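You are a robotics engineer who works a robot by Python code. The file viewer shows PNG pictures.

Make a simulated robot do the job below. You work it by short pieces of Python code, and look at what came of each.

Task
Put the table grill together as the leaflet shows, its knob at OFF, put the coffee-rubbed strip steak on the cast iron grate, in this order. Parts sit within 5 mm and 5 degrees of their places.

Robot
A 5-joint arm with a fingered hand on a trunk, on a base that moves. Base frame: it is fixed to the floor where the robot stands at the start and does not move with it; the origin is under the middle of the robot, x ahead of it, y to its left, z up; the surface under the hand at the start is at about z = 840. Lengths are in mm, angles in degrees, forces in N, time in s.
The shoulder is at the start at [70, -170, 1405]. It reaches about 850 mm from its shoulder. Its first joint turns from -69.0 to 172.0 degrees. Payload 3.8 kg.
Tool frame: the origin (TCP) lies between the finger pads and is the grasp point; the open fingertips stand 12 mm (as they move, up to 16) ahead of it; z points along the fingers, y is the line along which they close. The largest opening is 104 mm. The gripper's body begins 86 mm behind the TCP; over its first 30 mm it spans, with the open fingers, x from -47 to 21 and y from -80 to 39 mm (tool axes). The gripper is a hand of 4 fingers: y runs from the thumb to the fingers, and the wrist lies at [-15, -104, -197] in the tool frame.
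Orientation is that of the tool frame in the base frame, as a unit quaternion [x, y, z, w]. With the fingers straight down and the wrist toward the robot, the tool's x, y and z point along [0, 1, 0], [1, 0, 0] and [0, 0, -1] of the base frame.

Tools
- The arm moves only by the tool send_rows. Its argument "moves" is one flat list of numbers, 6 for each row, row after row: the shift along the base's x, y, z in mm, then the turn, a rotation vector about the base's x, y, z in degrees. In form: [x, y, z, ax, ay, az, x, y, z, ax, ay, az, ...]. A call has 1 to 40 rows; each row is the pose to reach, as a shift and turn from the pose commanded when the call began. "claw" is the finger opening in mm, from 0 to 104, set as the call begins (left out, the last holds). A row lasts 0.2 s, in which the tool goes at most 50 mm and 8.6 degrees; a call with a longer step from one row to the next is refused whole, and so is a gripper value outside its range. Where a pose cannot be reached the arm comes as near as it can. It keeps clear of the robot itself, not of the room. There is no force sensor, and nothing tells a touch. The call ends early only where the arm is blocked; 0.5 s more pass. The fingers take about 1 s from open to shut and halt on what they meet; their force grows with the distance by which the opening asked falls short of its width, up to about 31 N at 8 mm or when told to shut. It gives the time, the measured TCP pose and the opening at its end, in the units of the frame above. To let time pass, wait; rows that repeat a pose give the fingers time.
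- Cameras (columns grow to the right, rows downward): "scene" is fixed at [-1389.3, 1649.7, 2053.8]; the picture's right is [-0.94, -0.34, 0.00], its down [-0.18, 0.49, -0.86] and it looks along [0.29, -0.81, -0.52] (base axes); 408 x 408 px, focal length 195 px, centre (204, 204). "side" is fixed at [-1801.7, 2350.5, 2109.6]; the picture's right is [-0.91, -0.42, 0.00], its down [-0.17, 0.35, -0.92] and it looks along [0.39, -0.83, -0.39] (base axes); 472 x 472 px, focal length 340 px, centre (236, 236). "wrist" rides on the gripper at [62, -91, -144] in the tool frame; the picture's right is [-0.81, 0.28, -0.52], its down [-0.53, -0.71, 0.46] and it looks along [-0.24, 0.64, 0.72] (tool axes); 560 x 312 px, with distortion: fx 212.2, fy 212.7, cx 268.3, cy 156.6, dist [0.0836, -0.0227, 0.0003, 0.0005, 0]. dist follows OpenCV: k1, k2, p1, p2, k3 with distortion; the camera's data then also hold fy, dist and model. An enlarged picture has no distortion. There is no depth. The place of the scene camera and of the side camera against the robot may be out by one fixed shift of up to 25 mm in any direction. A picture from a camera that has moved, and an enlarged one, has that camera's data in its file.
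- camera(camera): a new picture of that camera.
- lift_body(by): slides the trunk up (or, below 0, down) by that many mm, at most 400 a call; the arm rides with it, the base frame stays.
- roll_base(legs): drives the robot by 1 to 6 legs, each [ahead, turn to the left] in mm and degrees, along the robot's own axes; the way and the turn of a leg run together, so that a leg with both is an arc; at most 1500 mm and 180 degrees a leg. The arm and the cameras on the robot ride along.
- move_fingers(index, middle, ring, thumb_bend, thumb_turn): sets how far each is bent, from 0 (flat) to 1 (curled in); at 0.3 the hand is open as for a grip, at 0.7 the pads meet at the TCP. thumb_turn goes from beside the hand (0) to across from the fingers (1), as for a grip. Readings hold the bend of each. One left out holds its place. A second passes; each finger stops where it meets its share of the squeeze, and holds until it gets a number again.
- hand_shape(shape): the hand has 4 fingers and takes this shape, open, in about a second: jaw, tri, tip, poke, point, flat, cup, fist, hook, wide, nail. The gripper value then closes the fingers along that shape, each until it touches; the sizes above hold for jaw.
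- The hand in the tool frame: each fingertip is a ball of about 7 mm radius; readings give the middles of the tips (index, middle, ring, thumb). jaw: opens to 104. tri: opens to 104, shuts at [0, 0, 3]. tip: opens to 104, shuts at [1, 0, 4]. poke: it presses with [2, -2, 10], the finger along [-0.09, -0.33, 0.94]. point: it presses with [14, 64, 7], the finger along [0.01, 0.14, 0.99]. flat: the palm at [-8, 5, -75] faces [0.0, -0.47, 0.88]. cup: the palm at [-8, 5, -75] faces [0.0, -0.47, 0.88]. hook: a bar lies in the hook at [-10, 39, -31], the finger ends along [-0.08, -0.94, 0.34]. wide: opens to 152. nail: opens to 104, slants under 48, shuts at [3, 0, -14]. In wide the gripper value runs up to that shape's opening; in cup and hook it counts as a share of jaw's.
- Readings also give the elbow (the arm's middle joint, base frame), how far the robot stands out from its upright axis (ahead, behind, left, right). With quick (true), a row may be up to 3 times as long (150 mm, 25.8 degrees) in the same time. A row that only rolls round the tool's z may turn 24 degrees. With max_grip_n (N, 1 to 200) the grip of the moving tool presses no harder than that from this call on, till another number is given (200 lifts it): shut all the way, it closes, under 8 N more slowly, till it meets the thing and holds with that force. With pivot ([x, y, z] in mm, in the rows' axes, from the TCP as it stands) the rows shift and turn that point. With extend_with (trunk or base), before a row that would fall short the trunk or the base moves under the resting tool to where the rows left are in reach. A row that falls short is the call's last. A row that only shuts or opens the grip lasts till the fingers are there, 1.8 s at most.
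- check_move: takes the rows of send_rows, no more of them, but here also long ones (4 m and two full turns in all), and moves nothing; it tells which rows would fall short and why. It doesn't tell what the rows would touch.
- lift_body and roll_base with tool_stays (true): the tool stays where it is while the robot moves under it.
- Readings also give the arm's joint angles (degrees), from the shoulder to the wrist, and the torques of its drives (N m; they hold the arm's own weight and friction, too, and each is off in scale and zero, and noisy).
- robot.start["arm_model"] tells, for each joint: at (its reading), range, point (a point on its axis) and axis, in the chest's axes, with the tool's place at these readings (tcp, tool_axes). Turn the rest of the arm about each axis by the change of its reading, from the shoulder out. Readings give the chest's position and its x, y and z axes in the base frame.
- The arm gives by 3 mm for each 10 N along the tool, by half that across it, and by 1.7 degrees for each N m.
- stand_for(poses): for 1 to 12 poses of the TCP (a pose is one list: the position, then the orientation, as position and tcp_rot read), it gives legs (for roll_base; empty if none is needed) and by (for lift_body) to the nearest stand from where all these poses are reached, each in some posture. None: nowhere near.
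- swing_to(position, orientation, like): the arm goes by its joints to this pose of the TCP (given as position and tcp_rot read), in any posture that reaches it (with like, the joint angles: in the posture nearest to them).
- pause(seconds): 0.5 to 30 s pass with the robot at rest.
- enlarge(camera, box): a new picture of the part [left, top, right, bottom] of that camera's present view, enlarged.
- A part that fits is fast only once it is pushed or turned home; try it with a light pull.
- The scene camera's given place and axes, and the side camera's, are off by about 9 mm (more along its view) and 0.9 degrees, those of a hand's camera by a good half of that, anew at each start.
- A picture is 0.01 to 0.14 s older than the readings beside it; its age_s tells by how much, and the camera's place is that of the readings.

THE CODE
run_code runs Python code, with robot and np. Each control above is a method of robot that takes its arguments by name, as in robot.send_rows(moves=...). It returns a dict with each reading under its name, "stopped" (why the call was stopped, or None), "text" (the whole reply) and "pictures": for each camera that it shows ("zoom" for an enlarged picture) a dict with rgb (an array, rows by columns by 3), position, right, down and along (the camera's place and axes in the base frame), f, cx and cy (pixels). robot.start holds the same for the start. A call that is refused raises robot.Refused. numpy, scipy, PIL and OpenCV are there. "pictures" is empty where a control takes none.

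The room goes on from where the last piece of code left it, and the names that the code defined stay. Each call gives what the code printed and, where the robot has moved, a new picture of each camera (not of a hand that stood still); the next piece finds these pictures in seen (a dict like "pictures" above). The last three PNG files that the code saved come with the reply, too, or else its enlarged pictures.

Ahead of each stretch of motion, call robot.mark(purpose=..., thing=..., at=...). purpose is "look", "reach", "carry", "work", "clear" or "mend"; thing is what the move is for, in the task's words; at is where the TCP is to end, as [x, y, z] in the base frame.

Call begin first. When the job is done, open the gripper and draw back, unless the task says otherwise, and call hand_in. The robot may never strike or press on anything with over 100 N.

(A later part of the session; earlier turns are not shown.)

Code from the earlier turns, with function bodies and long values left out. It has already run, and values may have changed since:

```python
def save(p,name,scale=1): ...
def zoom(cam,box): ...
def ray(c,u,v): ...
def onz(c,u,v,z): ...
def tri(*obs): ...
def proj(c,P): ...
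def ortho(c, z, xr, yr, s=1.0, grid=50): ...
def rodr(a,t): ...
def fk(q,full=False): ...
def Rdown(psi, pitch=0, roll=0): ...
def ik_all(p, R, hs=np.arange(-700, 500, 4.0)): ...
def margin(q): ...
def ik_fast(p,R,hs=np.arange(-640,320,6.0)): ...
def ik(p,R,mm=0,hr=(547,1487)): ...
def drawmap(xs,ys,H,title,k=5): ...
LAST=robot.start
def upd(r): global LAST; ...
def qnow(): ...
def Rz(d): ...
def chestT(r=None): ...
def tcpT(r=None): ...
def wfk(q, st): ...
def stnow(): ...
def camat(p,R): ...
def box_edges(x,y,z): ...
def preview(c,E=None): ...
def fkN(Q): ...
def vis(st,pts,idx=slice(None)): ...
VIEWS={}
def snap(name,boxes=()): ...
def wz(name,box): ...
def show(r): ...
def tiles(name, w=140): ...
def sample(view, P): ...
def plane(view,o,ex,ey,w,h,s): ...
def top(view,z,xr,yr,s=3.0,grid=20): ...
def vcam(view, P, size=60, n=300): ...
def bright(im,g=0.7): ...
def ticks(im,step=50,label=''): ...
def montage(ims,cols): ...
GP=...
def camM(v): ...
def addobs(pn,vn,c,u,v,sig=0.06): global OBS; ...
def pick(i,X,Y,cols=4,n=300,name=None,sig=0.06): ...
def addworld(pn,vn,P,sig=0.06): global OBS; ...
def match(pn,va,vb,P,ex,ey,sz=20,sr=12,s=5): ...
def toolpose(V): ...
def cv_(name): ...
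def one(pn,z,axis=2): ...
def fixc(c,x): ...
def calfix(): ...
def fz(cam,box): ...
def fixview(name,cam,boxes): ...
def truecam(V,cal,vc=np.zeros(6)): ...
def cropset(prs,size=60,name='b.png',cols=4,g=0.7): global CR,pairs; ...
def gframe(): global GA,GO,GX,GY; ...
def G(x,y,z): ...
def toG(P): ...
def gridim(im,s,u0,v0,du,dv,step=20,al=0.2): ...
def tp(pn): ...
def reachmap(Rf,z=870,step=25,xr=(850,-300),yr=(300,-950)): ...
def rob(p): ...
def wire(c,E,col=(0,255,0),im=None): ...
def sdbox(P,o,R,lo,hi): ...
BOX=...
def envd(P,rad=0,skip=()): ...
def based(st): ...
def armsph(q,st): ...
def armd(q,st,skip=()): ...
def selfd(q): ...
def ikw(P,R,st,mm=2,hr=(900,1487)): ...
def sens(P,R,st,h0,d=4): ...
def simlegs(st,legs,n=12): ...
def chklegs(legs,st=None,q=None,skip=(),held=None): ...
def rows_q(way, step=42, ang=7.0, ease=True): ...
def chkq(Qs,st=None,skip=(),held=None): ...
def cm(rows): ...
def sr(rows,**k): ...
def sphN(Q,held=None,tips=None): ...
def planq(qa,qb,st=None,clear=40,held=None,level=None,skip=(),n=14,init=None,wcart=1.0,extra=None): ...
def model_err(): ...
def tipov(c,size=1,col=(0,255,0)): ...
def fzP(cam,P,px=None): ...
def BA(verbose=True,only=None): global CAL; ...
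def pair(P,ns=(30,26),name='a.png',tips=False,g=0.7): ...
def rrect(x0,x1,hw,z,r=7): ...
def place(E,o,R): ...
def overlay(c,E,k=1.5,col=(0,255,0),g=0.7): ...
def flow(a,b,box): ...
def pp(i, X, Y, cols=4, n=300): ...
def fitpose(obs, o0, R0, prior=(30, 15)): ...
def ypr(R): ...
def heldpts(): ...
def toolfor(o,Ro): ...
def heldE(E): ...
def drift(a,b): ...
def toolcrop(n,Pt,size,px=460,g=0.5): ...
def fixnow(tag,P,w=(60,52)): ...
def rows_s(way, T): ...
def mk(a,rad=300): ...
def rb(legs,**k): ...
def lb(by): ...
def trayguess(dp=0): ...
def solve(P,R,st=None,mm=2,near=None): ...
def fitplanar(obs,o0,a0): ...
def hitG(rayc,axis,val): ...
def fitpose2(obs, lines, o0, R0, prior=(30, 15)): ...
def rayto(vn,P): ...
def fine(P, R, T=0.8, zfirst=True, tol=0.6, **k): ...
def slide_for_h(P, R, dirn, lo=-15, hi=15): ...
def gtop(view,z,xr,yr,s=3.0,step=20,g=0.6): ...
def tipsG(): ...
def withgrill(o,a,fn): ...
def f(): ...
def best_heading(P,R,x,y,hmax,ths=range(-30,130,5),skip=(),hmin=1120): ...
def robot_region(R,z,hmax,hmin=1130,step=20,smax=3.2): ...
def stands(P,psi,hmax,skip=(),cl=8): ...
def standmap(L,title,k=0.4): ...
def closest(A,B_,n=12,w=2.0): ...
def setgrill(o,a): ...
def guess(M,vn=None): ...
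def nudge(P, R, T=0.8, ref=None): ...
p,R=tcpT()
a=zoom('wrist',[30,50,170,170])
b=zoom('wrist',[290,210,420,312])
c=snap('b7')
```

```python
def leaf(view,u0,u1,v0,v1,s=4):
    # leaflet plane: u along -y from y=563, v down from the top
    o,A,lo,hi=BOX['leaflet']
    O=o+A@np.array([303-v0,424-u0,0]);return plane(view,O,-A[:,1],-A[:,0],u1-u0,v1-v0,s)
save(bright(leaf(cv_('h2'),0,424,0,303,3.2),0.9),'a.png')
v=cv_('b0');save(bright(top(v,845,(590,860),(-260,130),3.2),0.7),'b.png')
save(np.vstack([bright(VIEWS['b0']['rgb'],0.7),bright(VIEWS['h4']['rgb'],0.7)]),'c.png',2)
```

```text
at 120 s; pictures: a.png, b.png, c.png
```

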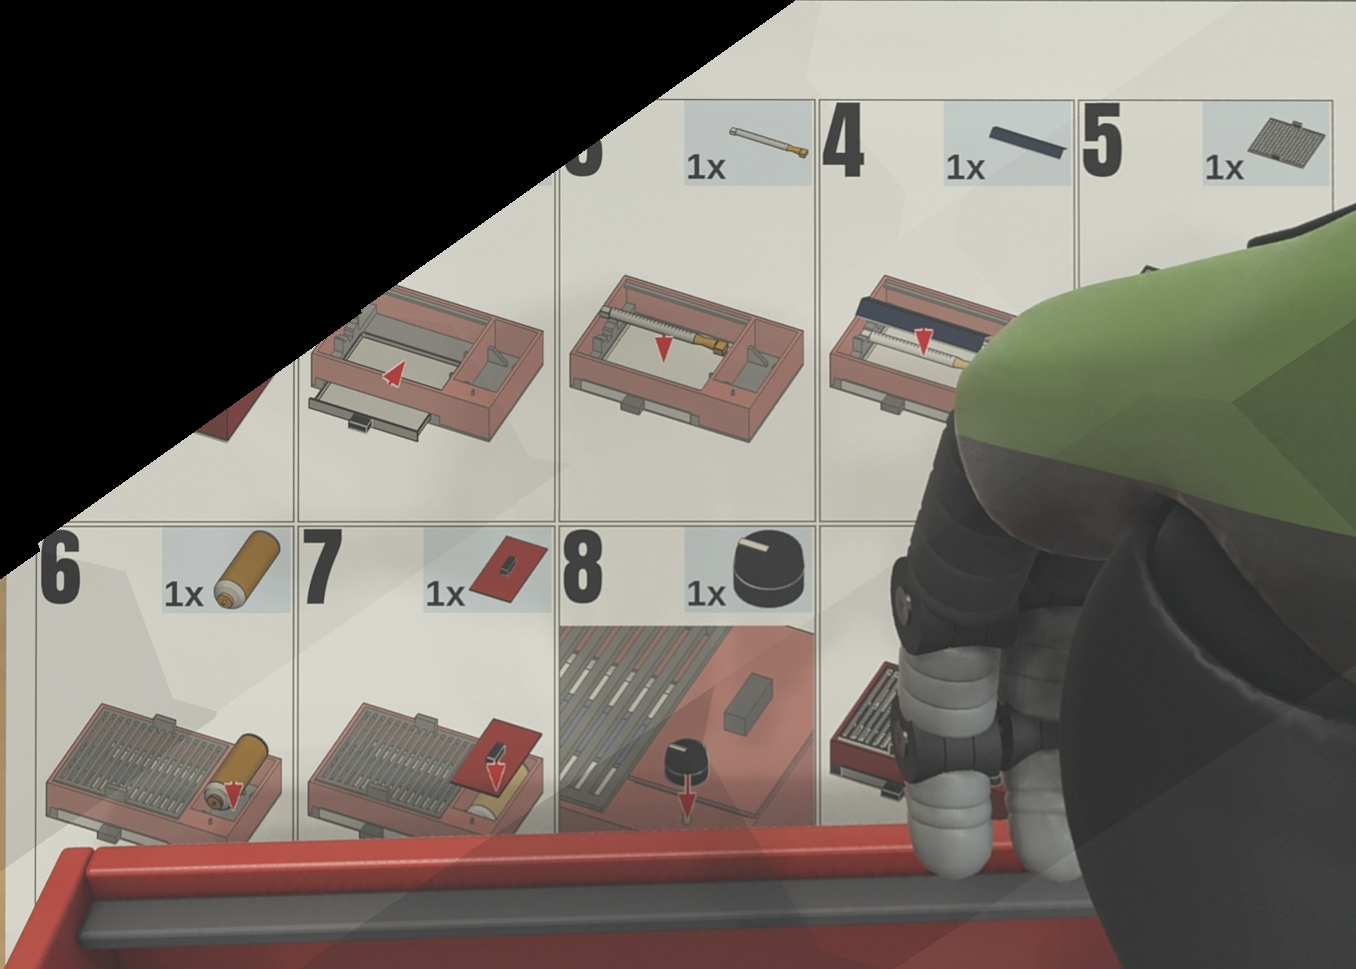

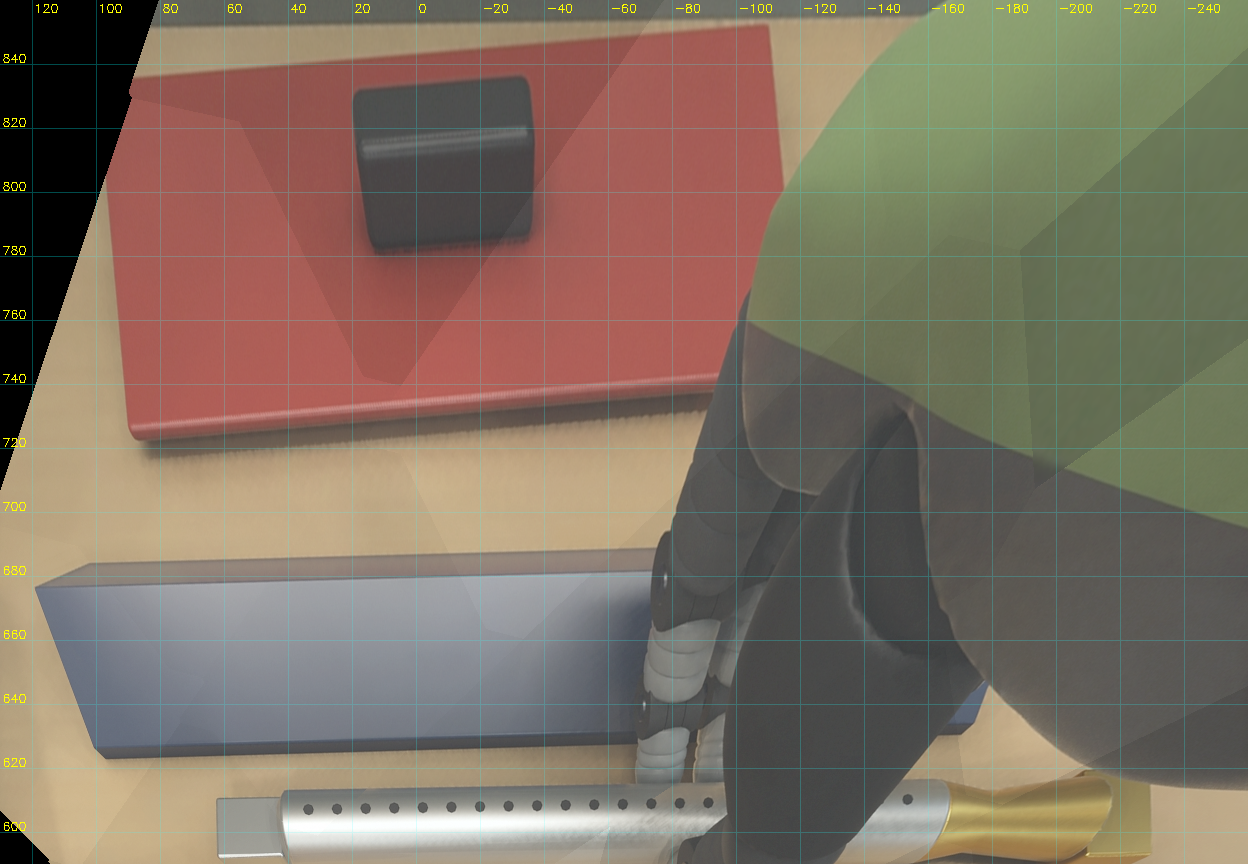

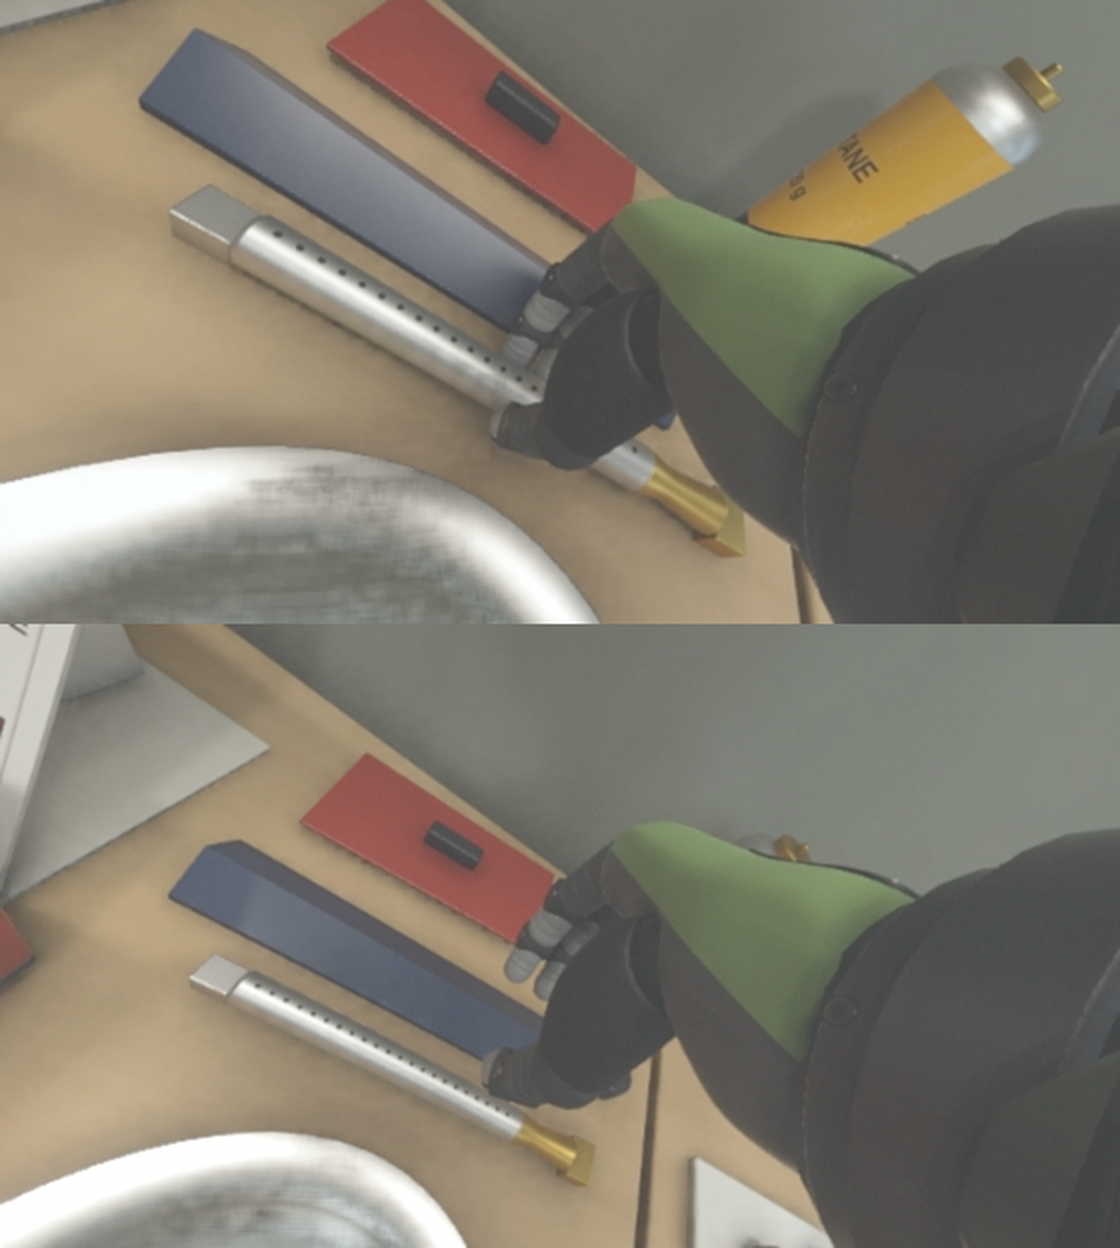

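```python
st=stnow();Pt=np.array([660,-37,852.]);Rt=Rdown(1.6,0,0)
for th in range(40,75,3):
    s2=np.array([st[0],st[1],th,1400])
    for q,h in ikw(Pt,Rt,s2,2,(800,1600)):
        s3=np.r_[s2[:3],h]
        print(th,q.round(1),round(h),'sens',sens(Pt,Rt,s3,h),armd(q,s3),round(based(s3)))
```

```text
49 [ 31.1  26.4  69.1 -72.7  39.2] 1262 sens 3.6 (49.7, 'table') 76
49 [  59.7   30.4   81.5 -110.5   25.1] 964 sens 3.1 (-63.9, 'plate') 76
52 [ 27.7  27.6  60.1 -61.9  43. ] 1325 sens 2.3 (49.7, 'table') 76
55 [ 26.3  28.9  51.2 -53.   46.1] 1370 sens 1.8 (49.7, 'table') 76
58 [ 26.1  30.1  42.  -45.   48.5] 1405 sens 1.4 (49.7, 'table') 76
61 [ 27.1  31.3  32.1 -37.3  50.3] 1431 sens 1.1 (49.7, 'table') 76
64 [ 29.6  32.7  20.5 -29.3  51.2] 1450 sens 0.8 (49.7, 'table') 76
67 [ 34.9  34.4   5.5 -20.1  50.4] 1456 sens 100.0 (49.7, 'table') 76
at 120 s; pictures: none, as the robot has not moved
```

```python
st=stnow();q0=qnow()
e=chklegs([[0,54.3-st[2]]])
s2=np.array([st[0],st[1],54.3,st[3]])
qb,hb=solve(Pt,Rt,s2);print(qb,hb)
way=planq(q0,qb,s2,clear=45)
Q=np.array(way);chkq(Q,s2)
print(np.array([wfk(q,s2)[0] for q in Q[::3]]).round())
print(LAST['robot x, y, heading'],st)
```

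```text
end [ -76.1 -207.2   54.3 1482.7] tcp [ 678. -182. 1038.] base 76 arm (67.3, 'leaflet') tips/held (46.0, 'leaflet')
[ 26.5   28.62  53.26 -54.98  45.42] 1361.076676399567
n 16 arm (68.7, 'can') tips/held (60.8, 'can') self 100 margin 30.5 end [660.2 -37.  973.8]
[[ 678. -182. 1038.]
 [ 676. -153. 1025.]
 [ 674. -123. 1011.]
 [ 670.  -95.  998.]
 [ 666.  -66.  986.]
 [ 660.  -37.  974.]]
[-78.0, -210.1, 100.6] [ -76.1  -207.2   100.63 1482.7 ]
at 120 s; pictures: none, as the robot has not moved
```

```python
robot.mark(purpose='reach',thing='heat tent',at=[660,-37,854])
r=upd(robot.hand_shape(shape='nail'));show(r);print(LAST['fingertips'])
rb([[0,54.3-stnow()[2]]])
st=stnow();print(st)
qb,hb=solve(Pt,Rt,st);print(qb,hb)
way=planq(qnow(),qb,st,clear=45)
rows,Qs=rows_q(way);chkq(Qs)
if cm(rows):
    sr(rows,claw=54)
print(LAST['fingertips'])
c=snap('t0');tiles('t0');save(bright(c['rgb'],0.7),'a.png',2)
z=zoom('wrist',[200,120,340,260]);save(bright(z['rgb'],0.6),'b.png',2)
```

```text
{'stopped': None, 'time_s': 121.3, 'position': [425.3, 354.4, 1038.1], 'width': 91.3, 'joint angles': [20.6, 40.7, 0.0, 64.7, 0.0, -84.5, 84.2], 'robot x, y, heading': [-78.0, -210.1, 100.6], 'chest position': [-76.6, -207.5, 1482.7], 'joint torques': [10.77, 9.99, 1.5, 4.08, -0.15, -0.07, -0.01]}
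[[1.4, 57.8, 2.0], [-9.2, -2.2, -44.5], [-25.2, -7.4, -54.8], [-0.6, -59.3, 2.6]]
{'stopped': None, 'time_s': 124.0, 'position': [677.9, -173.1, 1037.7], 'width': 96.5, 'joint angles': [20.7, 40.7, 0.0, 64.6, 0.0, -84.5, 84.1], 'robot x, y, heading': [-76.7, -205.9, 54.8], 'chest position': [-76.5, -207.1, 1482.7], 'joint torques': [10.25, 10.37, 1.57, 4.59, -0.14, -0.14, 0.0]}
[ -76.5  -207.1    55.03 1482.7 ]
[ 26.38  28.92  50.89 -52.81  46.04] 1371.046320022901
n 8 arm (73.9, 'can') tips/held (46.1, 'can') self 101 margin 32.0 end [660.2 -37.  963.9]
every row is in reach
fingertips at the last pose, as now bent (base frame): [[718.0, -36.0, 960.0], [656.0, -48.0, 1009.0], [654.0, -64.0, 1017.0], [601.0, -40.0, 960.0]]
{'stopped': None, 'time_s': 128.0, 'position': [660.4, -39.6, 963.2], 'width': 53.8, 'joint angles': [26.3, 28.9, 0.0, 50.9, 0.0, -52.9, 46.0], 'robot x, y, heading': [-76.7, -205.9, 54.9], 'chest position': [-76.8, -209.7, 1482.4], 'joint torques': [12.85, 6.22, 1.6, 4.75, -0.13, 0.31, 0.0]}
[[-0.5, 34.2, -9.1], [-8.8, -4.2, -47.4], [-25.2, -7.4, -54.8], [-0.1, -35.3, -9.8]]
at 128 s; pictures: scene, wrist, side, a.png, b.png
```

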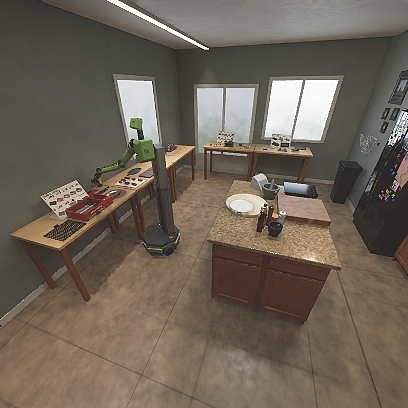

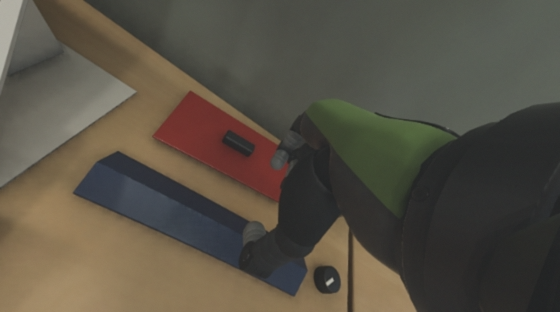

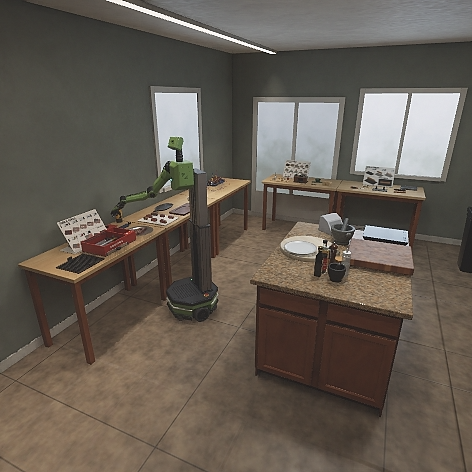

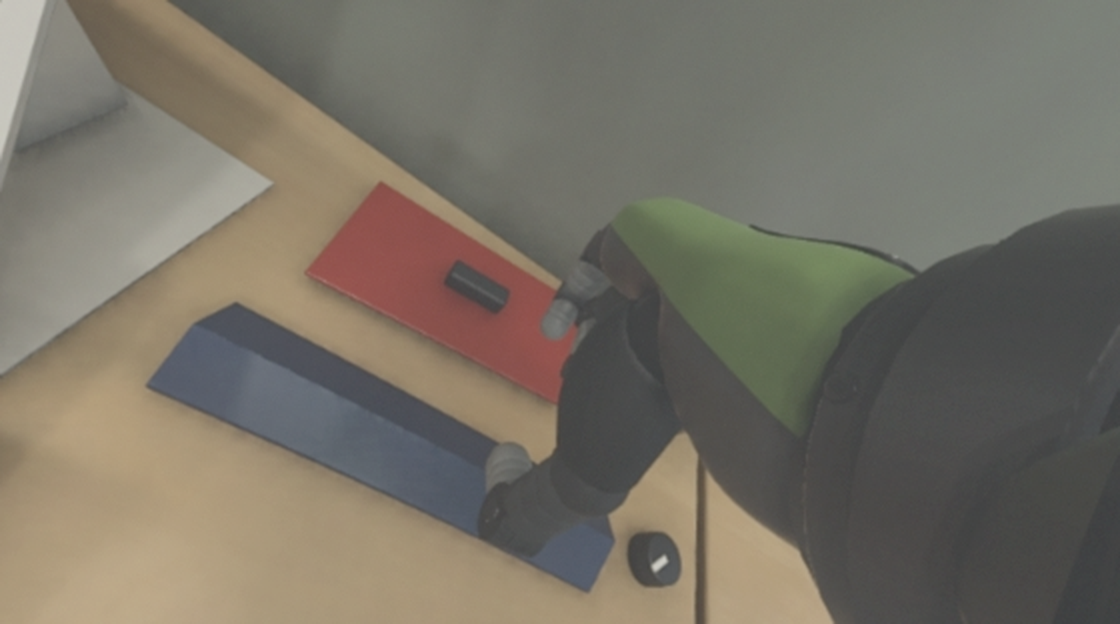

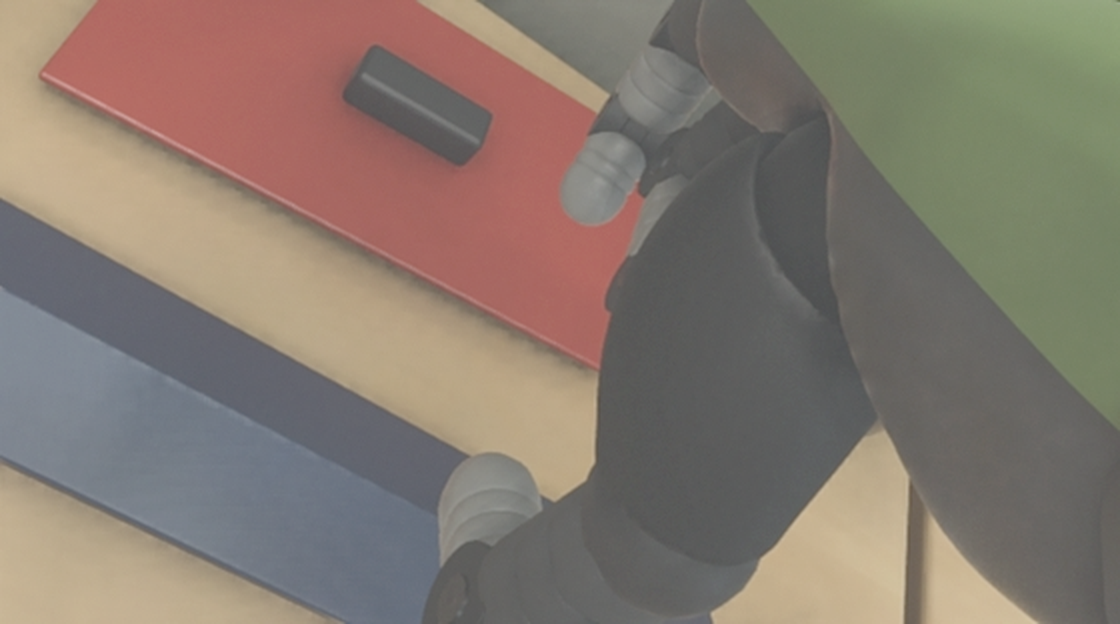

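```python
v=cv_('t0')
a=bright(top(v,843,(615,720),(60,140),8,10),0.6);b=bright(top(v,843,(615,720),(-250,-150),8,10),0.6)
save(np.hstack([a,b]),'a.png')
```

```text
at 128 s; pictures: a.png
```

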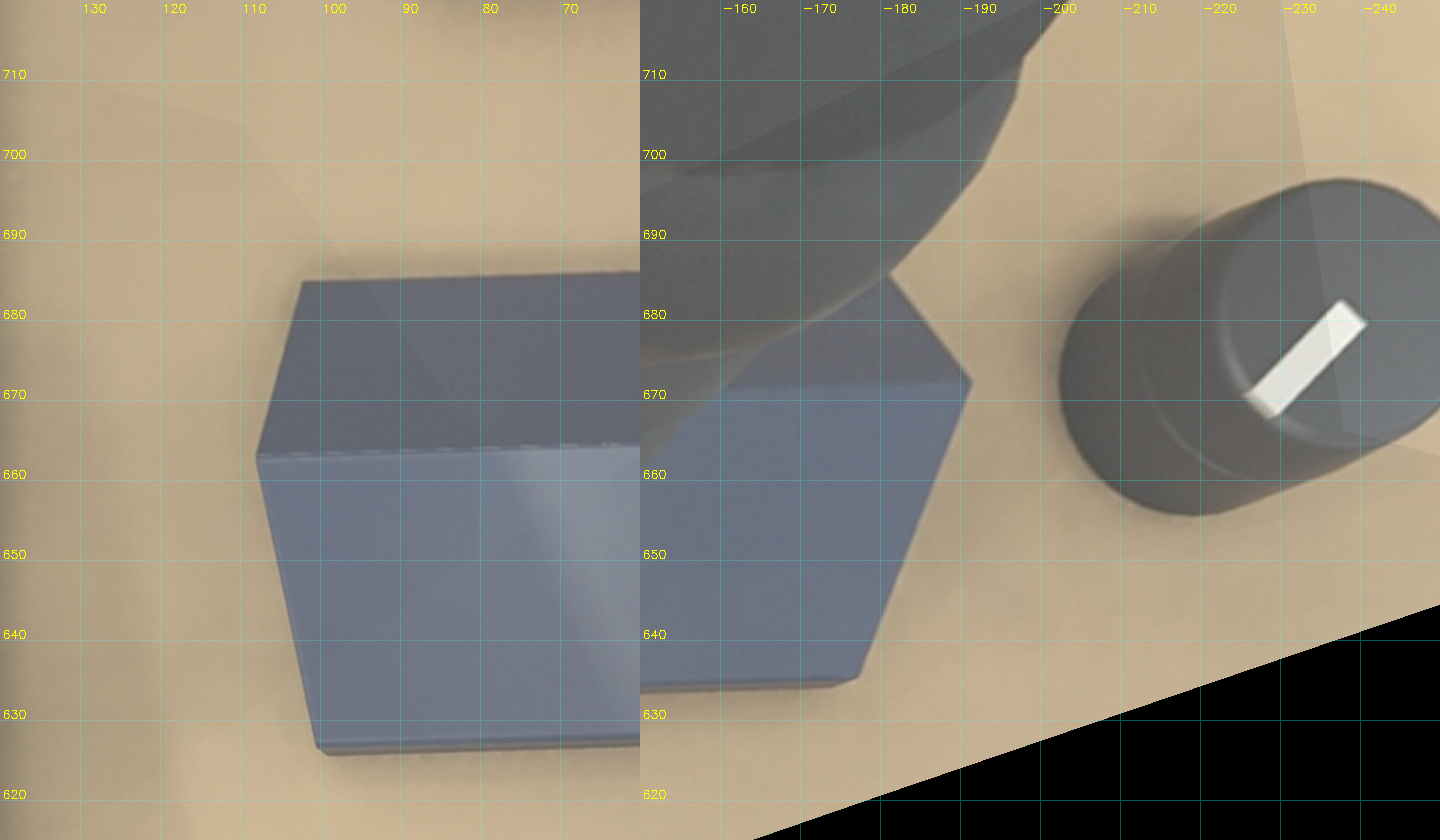

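```python
c=VIEWS['t0']
for P in ([627,100,843],[635,-177,843],[685,102,843],[663,104,862]):
    u,w=proj(cv_('t0'),np.array(P,float));u=int(u);w=int(w)
    l=int(np.clip(u-40,0,480));t=int(np.clip(w-22,0,267));VIEWS['t0']['tiles'].append(zoom('wrist',[l,t,l+80,t+45]))
GP['tnl']=np.array([627,100,843.]);GP['tnr']=np.array([635,-176,843.]);GP['trl']=np.array([657,102,862.]);GP['trr']=np.array([664,-175,862.]);GP['tfl']=np.array([685,102,843.])
cropset([('tnl','t0'),('tnl','b0'),('tnl','h4'),('tnr','t0'),('trl','t0'),('trl','b0'),('trl','h4'),('tnr','b0'),('tfl','t0'),('tfl','b0'),('tfl','h4'),('trr','t0')],size=24,name='a.png',cols=4,g=0.6)
for n in ('t0','b0','h4'): print(n,cv_(n)['position'].round(1))
```

```text
t0 [ 565.3   16.  1115.1]
b0 [ 502.3  -27.4 1008.6]
h4 [ 502.5  -27.8 1131.6]
at 128 s; pictures: a.png
```

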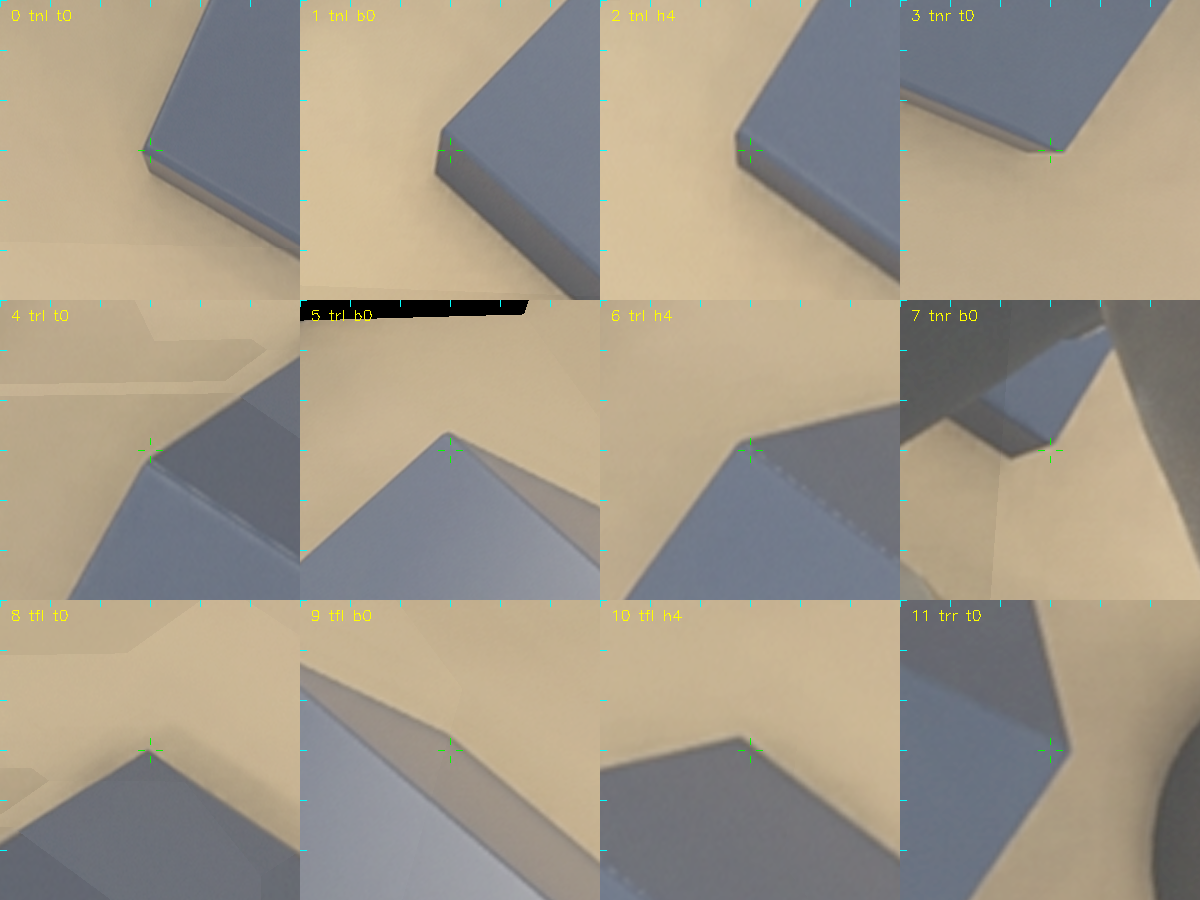

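```python
p,R=toolpose(VIEWS['t0']);print(p,ypr(R@Rdown(0,0,0).T), tcpT()[0])
TC=np.array([658.9,-36.8,841.5]);Rt=Rdown(1.8,0,0)
q,dh=nudge(np.array([TC[0]+0.5,TC[1]+0.3,p[2]]),Rt,ref=(p,R))
rows,Qs=rows_s([qnow(),q],0.6);print(rows.round(2))
if cm(rows): sr(rows,claw=64)
print(LAST['fingertips'])
p,R=tcpT()
lb(856-p[2])
c=snap('t1');tiles('t1');save(bright(c['rgb'],0.7),'a.png',2)
```

```text
[660.39 -40.06 962.68] [ 1.75  0.07 -0.17] [660.4 -39.6 963.2]
q [ 26.2  28.9  52.2 -53.9  46.1] tool z will change by 4.5
[[-0.2   0.92  1.23  0.04 -0.02  0.01]
 [-0.58  2.61  3.51  0.12 -0.06  0.04]
 [-0.8   3.52  4.74  0.16 -0.09  0.05]]
every row is in reach
fingertips at the last pose, as now bent (base frame): [[693.0, -34.0, 976.0], [655.0, -44.0, 1014.0], [653.0, -60.0, 1022.0], [624.0, -36.0, 977.0]]
{'stopped': None, 'time_s': 129.1, 'position': [658.8, -36.0, 967.9], 'width': 63.9, 'joint angles': [26.3, 28.9, 0.0, 52.2, 0.0, -54.2, 46.1], 'robot x, y, heading': [-76.7, -205.9, 54.9], 'chest position': [-76.7, -209.5, 1482.4], 'joint torques': [13.2, 6.3, 1.58, 4.78, -0.15, 0.34, 0.0]}
[[-0.1, 39.2, -1.6], [-8.8, -4.2, -47.4], [-25.2, -7.4, -54.8], [-0.3, -40.0, -3.7]]
{'stopped': None, 'time_s': 130.9, 'position': [658.7, -34.4, 856.9], 'width': 63.9, 'joint angles': [26.4, 28.8, 0.0, 51.9, 0.0, -53.8, 46.1], 'robot x, y, heading': [-76.7, -205.9, 54.9], 'chest position': [-77.3, -208.3, 1371.2], 'joint torques': [12.91, 6.37, 1.51, 4.66, -0.14, 0.38, 0.01]}
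at 131 s; pictures: scene, wrist, side, a.png
```

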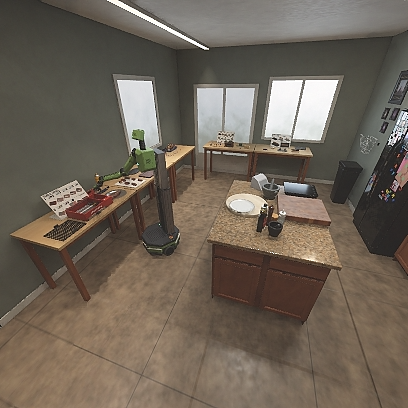

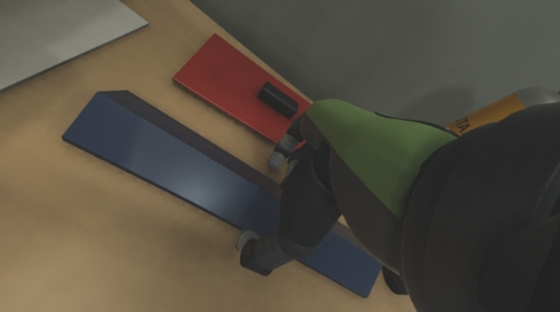

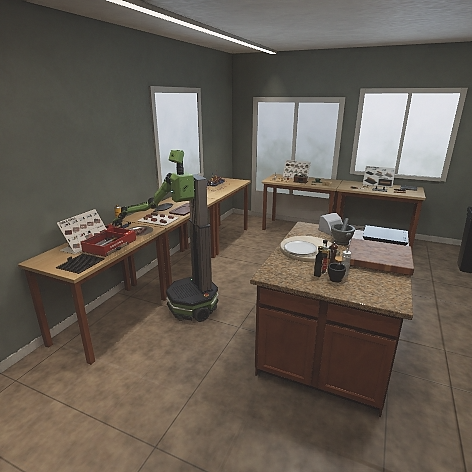

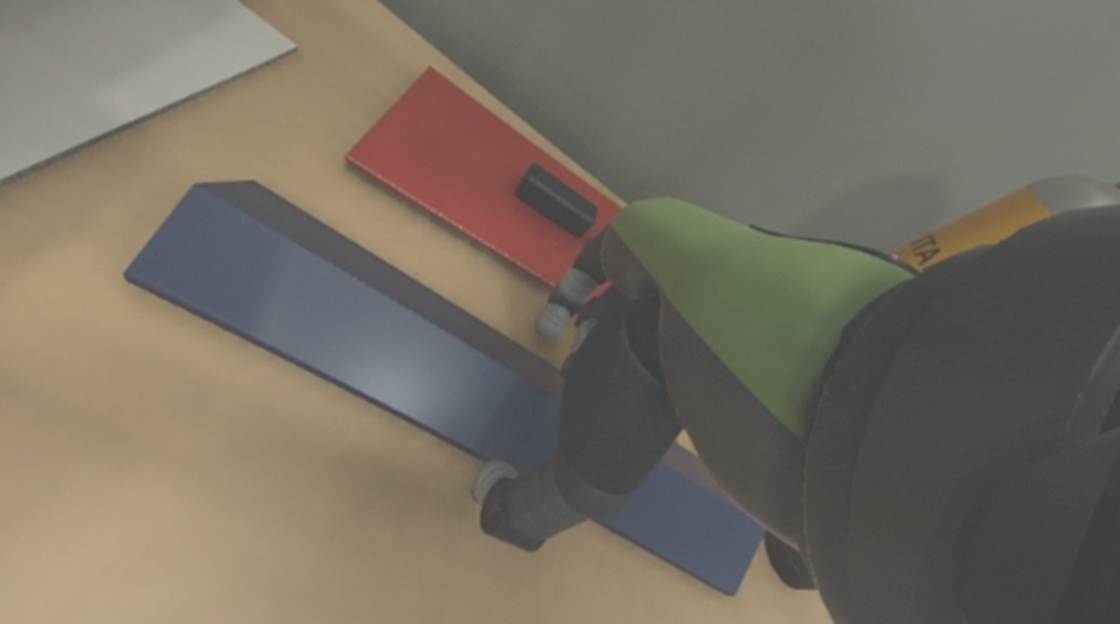

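```python
v=cv_('t1')
a=bright(top(v,846.5,(615,720),(60,140),7,10),0.6);b=bright(top(v,846.5,(615,720),(-200,-130),7,10),0.6)
save(np.hstack([a,b]),'a.png')
p,R=toolpose(VIEWS['t1']);print(p,ypr(R@Rdown(0,0,0).T));print((np.array(LAST['fingertips'])@R.T+p).round(1))
```

```text
[658.77 -35.22 856.39] [1.68 0.05 0.03]
[[698.  -34.2 858. ]
 [654.9 -44.2 903.8]
 [652.2 -60.7 911.2]
 [618.8 -36.7 860.1]]
at 131 s; pictures: a.png
```

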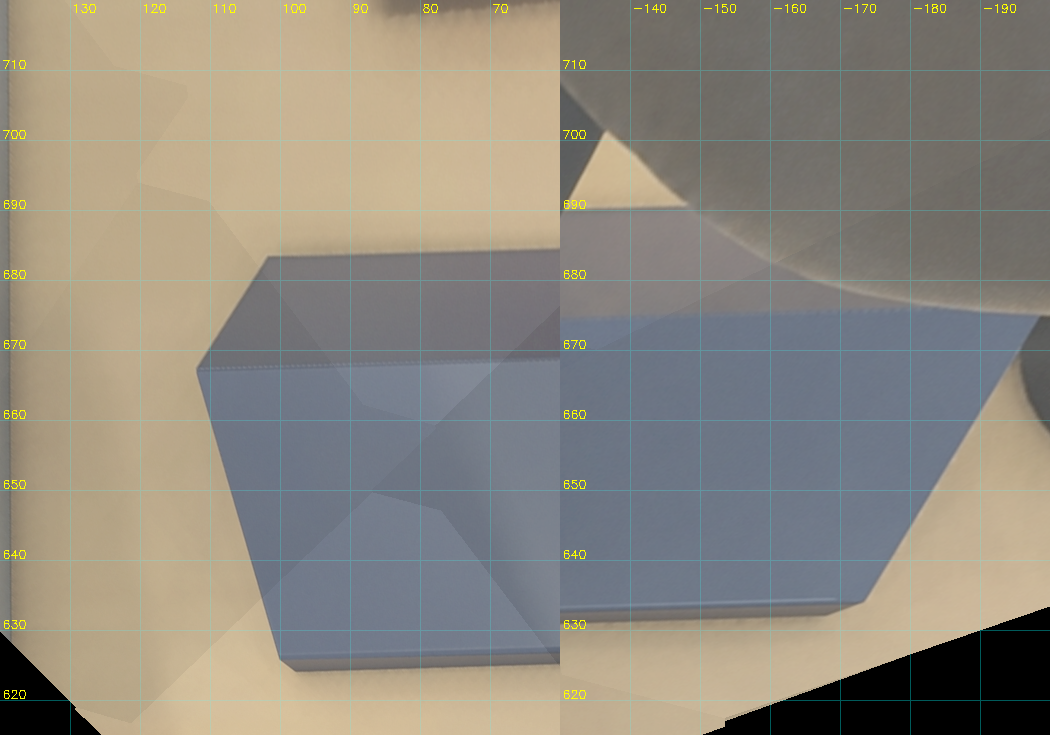

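```python
lb(-14.3)
print(LAST['fingertips'])
sr([0]*6,claw=0,max_grip_n=20)
print(LAST['fingertips'],LAST['bend'])
c=snap('t2');tiles('t2');save(bright(c['rgb'],0.7),'a.png',2)
z=zoom('wrist',[200,140,340,280]);save(bright(z['rgb'],0.6),'b.png',2)
```

```text
{'stopped': None, 'time_s': 131.8, 'position': [657.8, -33.0, 847.1], 'width': 63.6, 'joint angles': [26.7, 28.8, 0.0, 51.9, 0.0, -54.2, 46.0], 'robot x, y, heading': [-76.7, -205.9, 54.9], 'chest position': [-79.4, -208.7, 1358.1], 'joint torques': [10.27, 3.34, 1.52, 2.77, -0.14, 0.41, 0.0]}
[[-0.1, 39.2, -1.6], [-8.8, -4.2, -47.4], [-25.2, -7.4, -54.8], [-2.2, -40.2, -3.6]]
{'stopped': None, 'time_s': 133.3, 'position': [659.5, -35.7, 842.4], 'width': 48.9, 'joint angles': [26.6, 28.8, 0.0, 51.2, 0.0, -53.4, 46.0], 'robot x, y, heading': [-76.7, -205.9, 54.9], 'chest position': [-77.0, -209.1, 1359.6], 'joint torques': [11.67, 5.84, 1.48, 4.35, -0.13, 0.15, -0.04]}
[[0.7, 31.5, -8.9], [-9.2, -3.6, -50.1], [-24.2, -7.4, -58.2], [0.5, -26.8, -17.0]] [0.56, 0.95, 0.97, 0.43, 1.0]
at 133 s; pictures: scene, wrist, side, a.png, b.png
```

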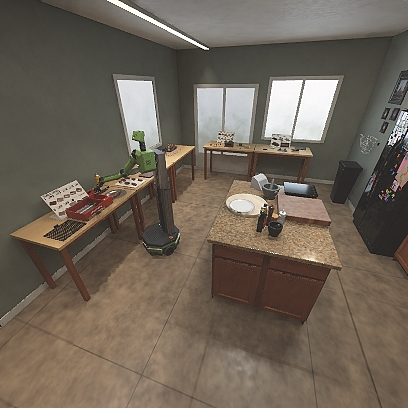

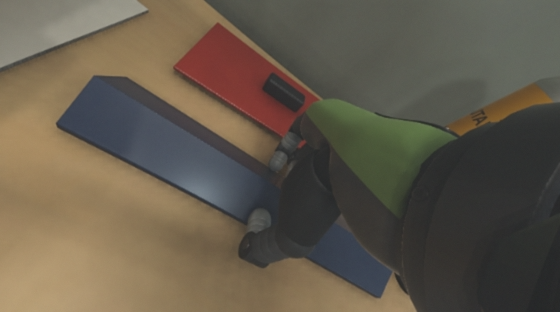

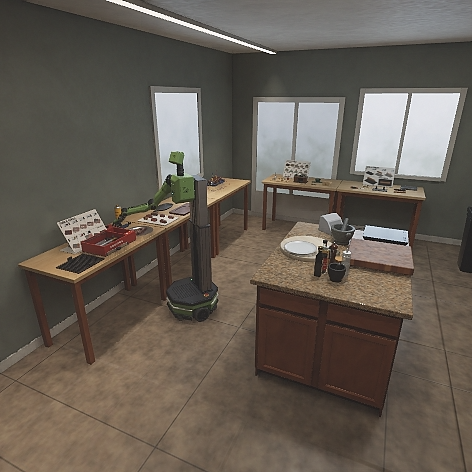

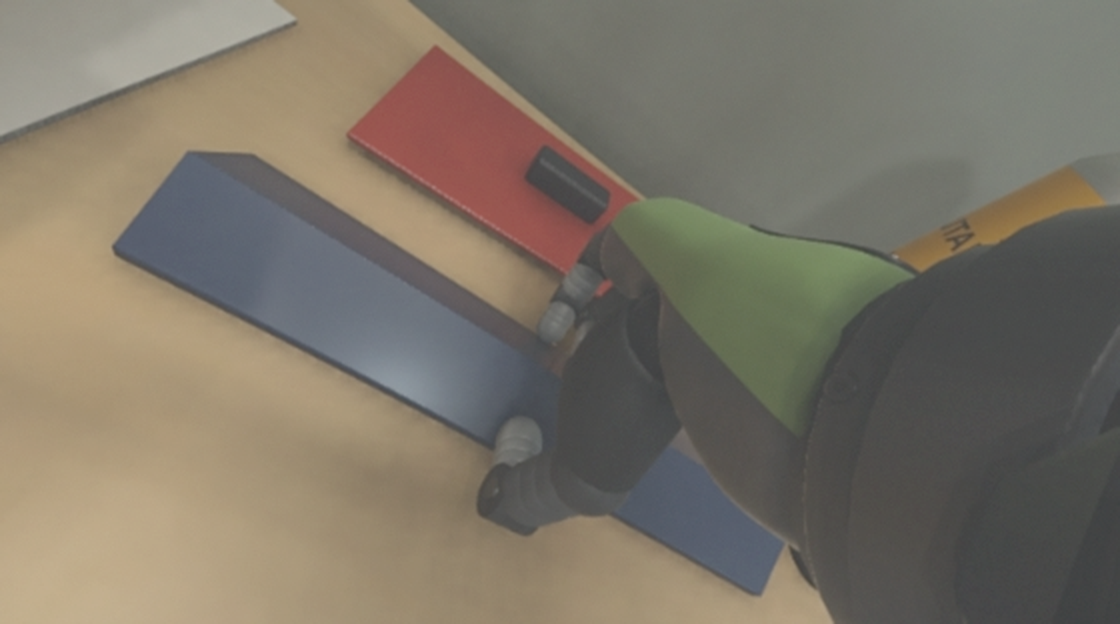

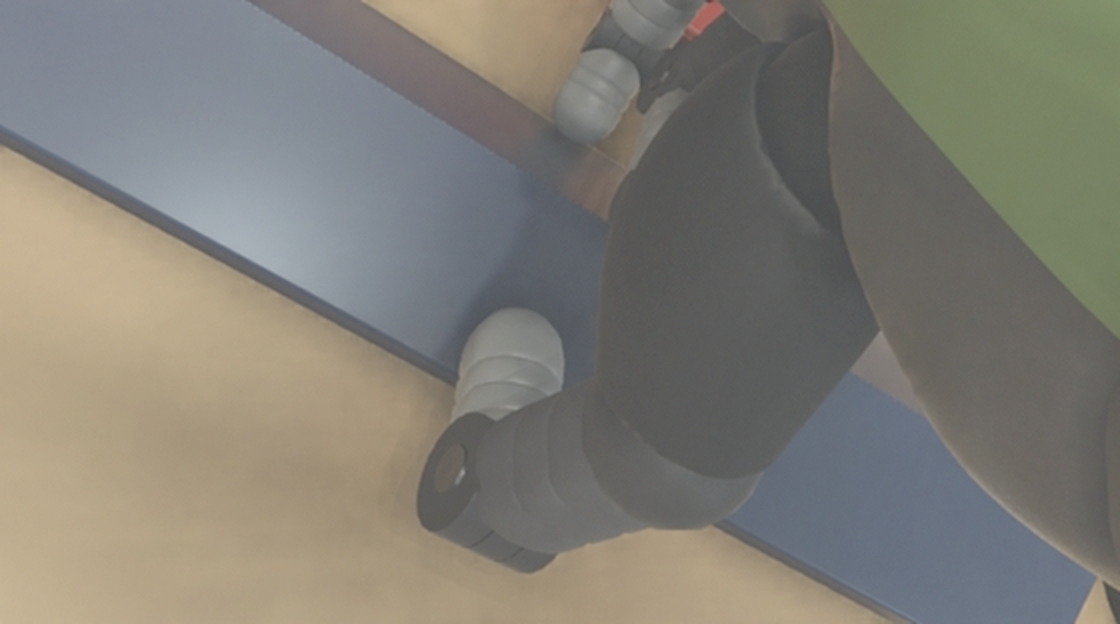

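```python
robot.mark(purpose='mend',thing='heat tent',at=[659,-36,851])
sr([0]*6,claw=62)
lb(17)
r=upd(robot.hand_shape(shape='tri'));show(r);print(LAST['fingertips'])
sr([0]*6,claw=67);print(LAST['fingertips'])
c=snap('t3');tiles('t3');v=cv_('t3')
a=bright(top(v,846.5,(615,720),(60,140),7,10),0.6);b=bright(top(v,846.5,(615,720),(-200,-130),7,10),0.6)
save(np.hstack([a,b]),'a.png')
p,R=toolpose(VIEWS['t3']);print(p,ypr(R@Rdown(0,0,0).T));print((np.array(LAST['fingertips'])@R.T+p).round(1))
```

```text
{'stopped': None, 'time_s': 134.6, 'position': [659.6, -35.6, 850.7], 'width': 65.6, 'joint angles': [25.8, 29.2, 0.0, 53.2, 0.0, -53.8, 46.5], 'robot x, y, heading': [-76.7, -205.9, 54.9], 'chest position': [-79.9, -209.5, 1358.3], 'joint torques': [7.06, 5.55, 1.39, 1.34, -0.14, -0.43, -0.03]}
{'stopped': None, 'time_s': 135.5, 'position': [659.1, -35.1, 857.8], 'width': 62.1, 'joint angles': [26.3, 28.9, 0.0, 52.2, 0.0, -54.1, 46.1], 'robot x, y, heading': [-76.6, -205.8, 54.9], 'chest position': [-76.7, -208.8, 1371.4], 'joint torques': [13.4, 6.56, 1.51, 5.24, -0.13, 0.17, -0.04]}
{'stopped': None, 'time_s': 136.4, 'position': [659.4, -34.7, 858.0], 'width': 96.0, 'joint angles': [26.3, 28.9, 0.0, 52.2, 0.0, -54.2, 46.1], 'robot x, y, heading': [-76.7, -205.9, 54.9], 'chest position': [-76.7, -208.8, 1371.4], 'joint torques': [12.43, 6.22, 1.56, 5.18, -0.16, 0.33, 0.01]}
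[[7.7, 56.6, 3.8], [-9.1, 52.4, 4.2], [-25.0, -7.2, -56.2], [0.7, -58.6, 2.7]]
{'stopped': None, 'time_s': 138.0, 'position': [659.5, -34.8, 857.7], 'width': 68.4, 'joint angles': [26.4, 28.9, 0.0, 52.1, 0.0, -54.1, 46.1], 'robot x, y, heading': [-76.7, -205.9, 54.9], 'chest position': [-76.6, -208.8, 1371.5], 'joint torques': [12.94, 6.77, 1.44, 5.02, -0.14, 0.29, -0.02]}
[[8.9, 40.3, 3.3], [-9.6, 40.7, 3.9], [-25.2, -7.1, -54.6], [0.3, -40.5, 4.1]]
[659.91 -35.38 858.04] [ 1.61  0.03 -0.05]
[[699.9 -25.4 854.7]
 [700.9 -43.8 854.1]
 [653.5 -60.7 912.7]
 [619.4 -36.2 854. ]]
at 138 s; pictures: scene, wrist, side, a.png
```

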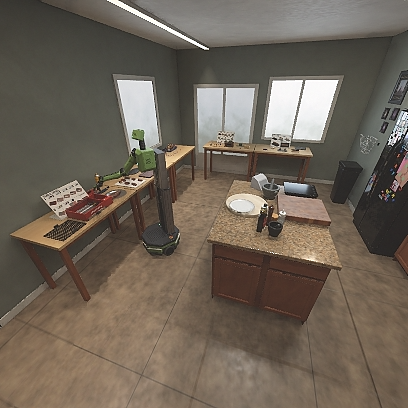

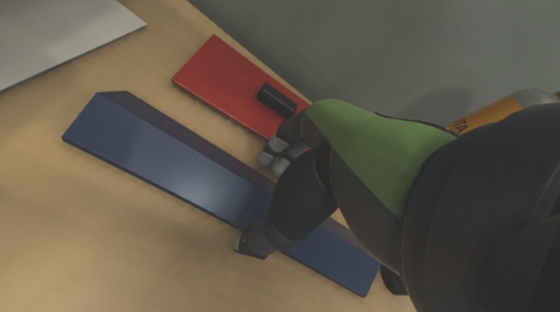

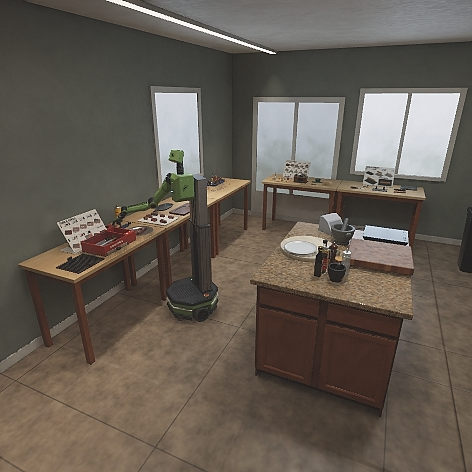

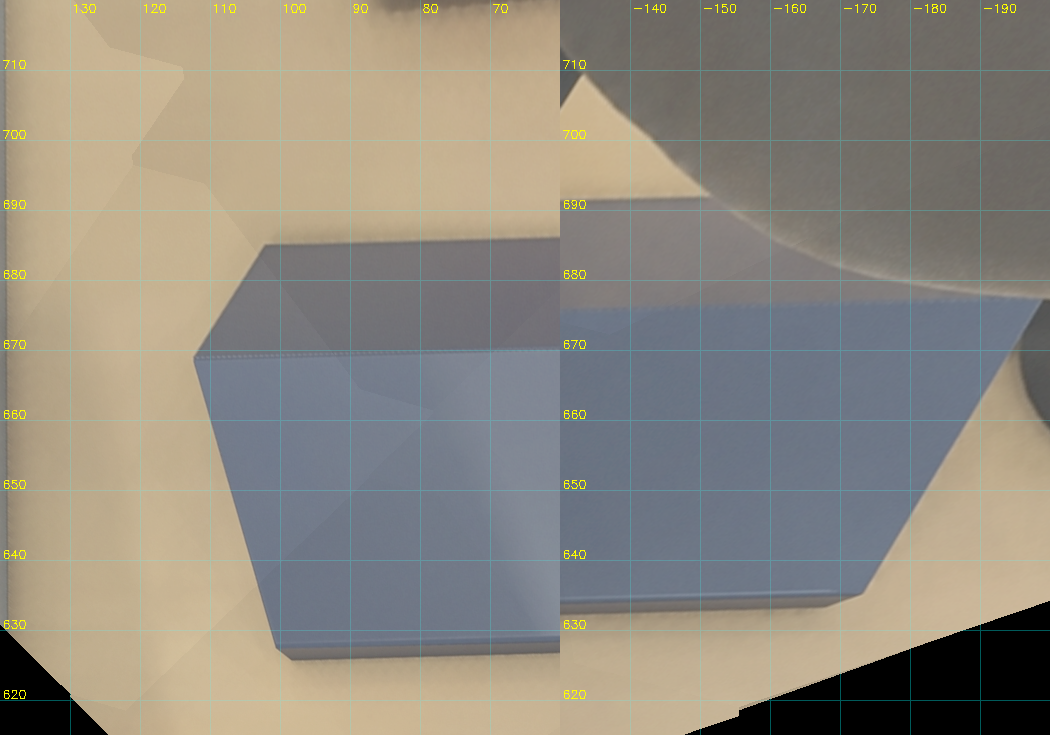

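```python
robot.mark(purpose='reach',thing='heat tent',at=[660,-35,851])
lb(-8.5)
print(LAST['fingertips'])
sr([0]*6,claw=0,max_grip_n=18)
print(LAST['fingertips'],LAST['bend'])
p,R=tcpT();print((np.array(LAST['fingertips'])@R.T+p).round(1))
c=snap('t4');tiles('t4')
z=zoom('wrist',[200,140,340,280]);save(bright(z['rgb'],0.6),'b.png',2)
```

```text
{'stopped': None, 'time_s': 138.8, 'position': [660.4, -35.2, 850.9], 'width': 68.0, 'joint angles': [26.5, 28.9, 0.0, 51.5, 0.0, -53.4, 46.1], 'robot x, y, heading': [-76.7, -205.9, 54.9], 'chest position': [-77.5, -209.6, 1365.6], 'joint torques': [11.04, 4.79, 1.55, 3.32, -0.15, -0.16, -0.06]}
[[8.9, 40.3, 3.3], [-9.3, 38.8, 4.3], [-25.1, -7.1, -55.7], [0.4, -39.6, 3.4]]
{'stopped': None, 'time_s': 139.6, 'position': [660.0, -33.5, 853.1], 'width': 48.0, 'joint angles': [26.7, 28.8, 0.0, 51.5, 0.0, -53.6, 46.0], 'robot x, y, heading': [-76.7, -205.9, 54.9], 'chest position': [-77.5, -209.2, 1366.2], 'joint torques': [8.36, 4.6, 1.65, 2.72, -0.13, -0.36, 0.0]}
[[8.7, 30.8, 4.1], [-8.7, 30.1, 3.7], [-25.2, -6.0, -61.8], [-0.3, -31.5, 2.3]] [0.52, 0.52, 1.0, 0.51, 1.0]
[[690.5 -23.8 849.1]
 [690.4 -41.2 849.4]
 [654.6 -59.2 914.7]
 [628.5 -34.8 850.7]]
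at 140 s; pictures: scene, wrist, side, b.png
```

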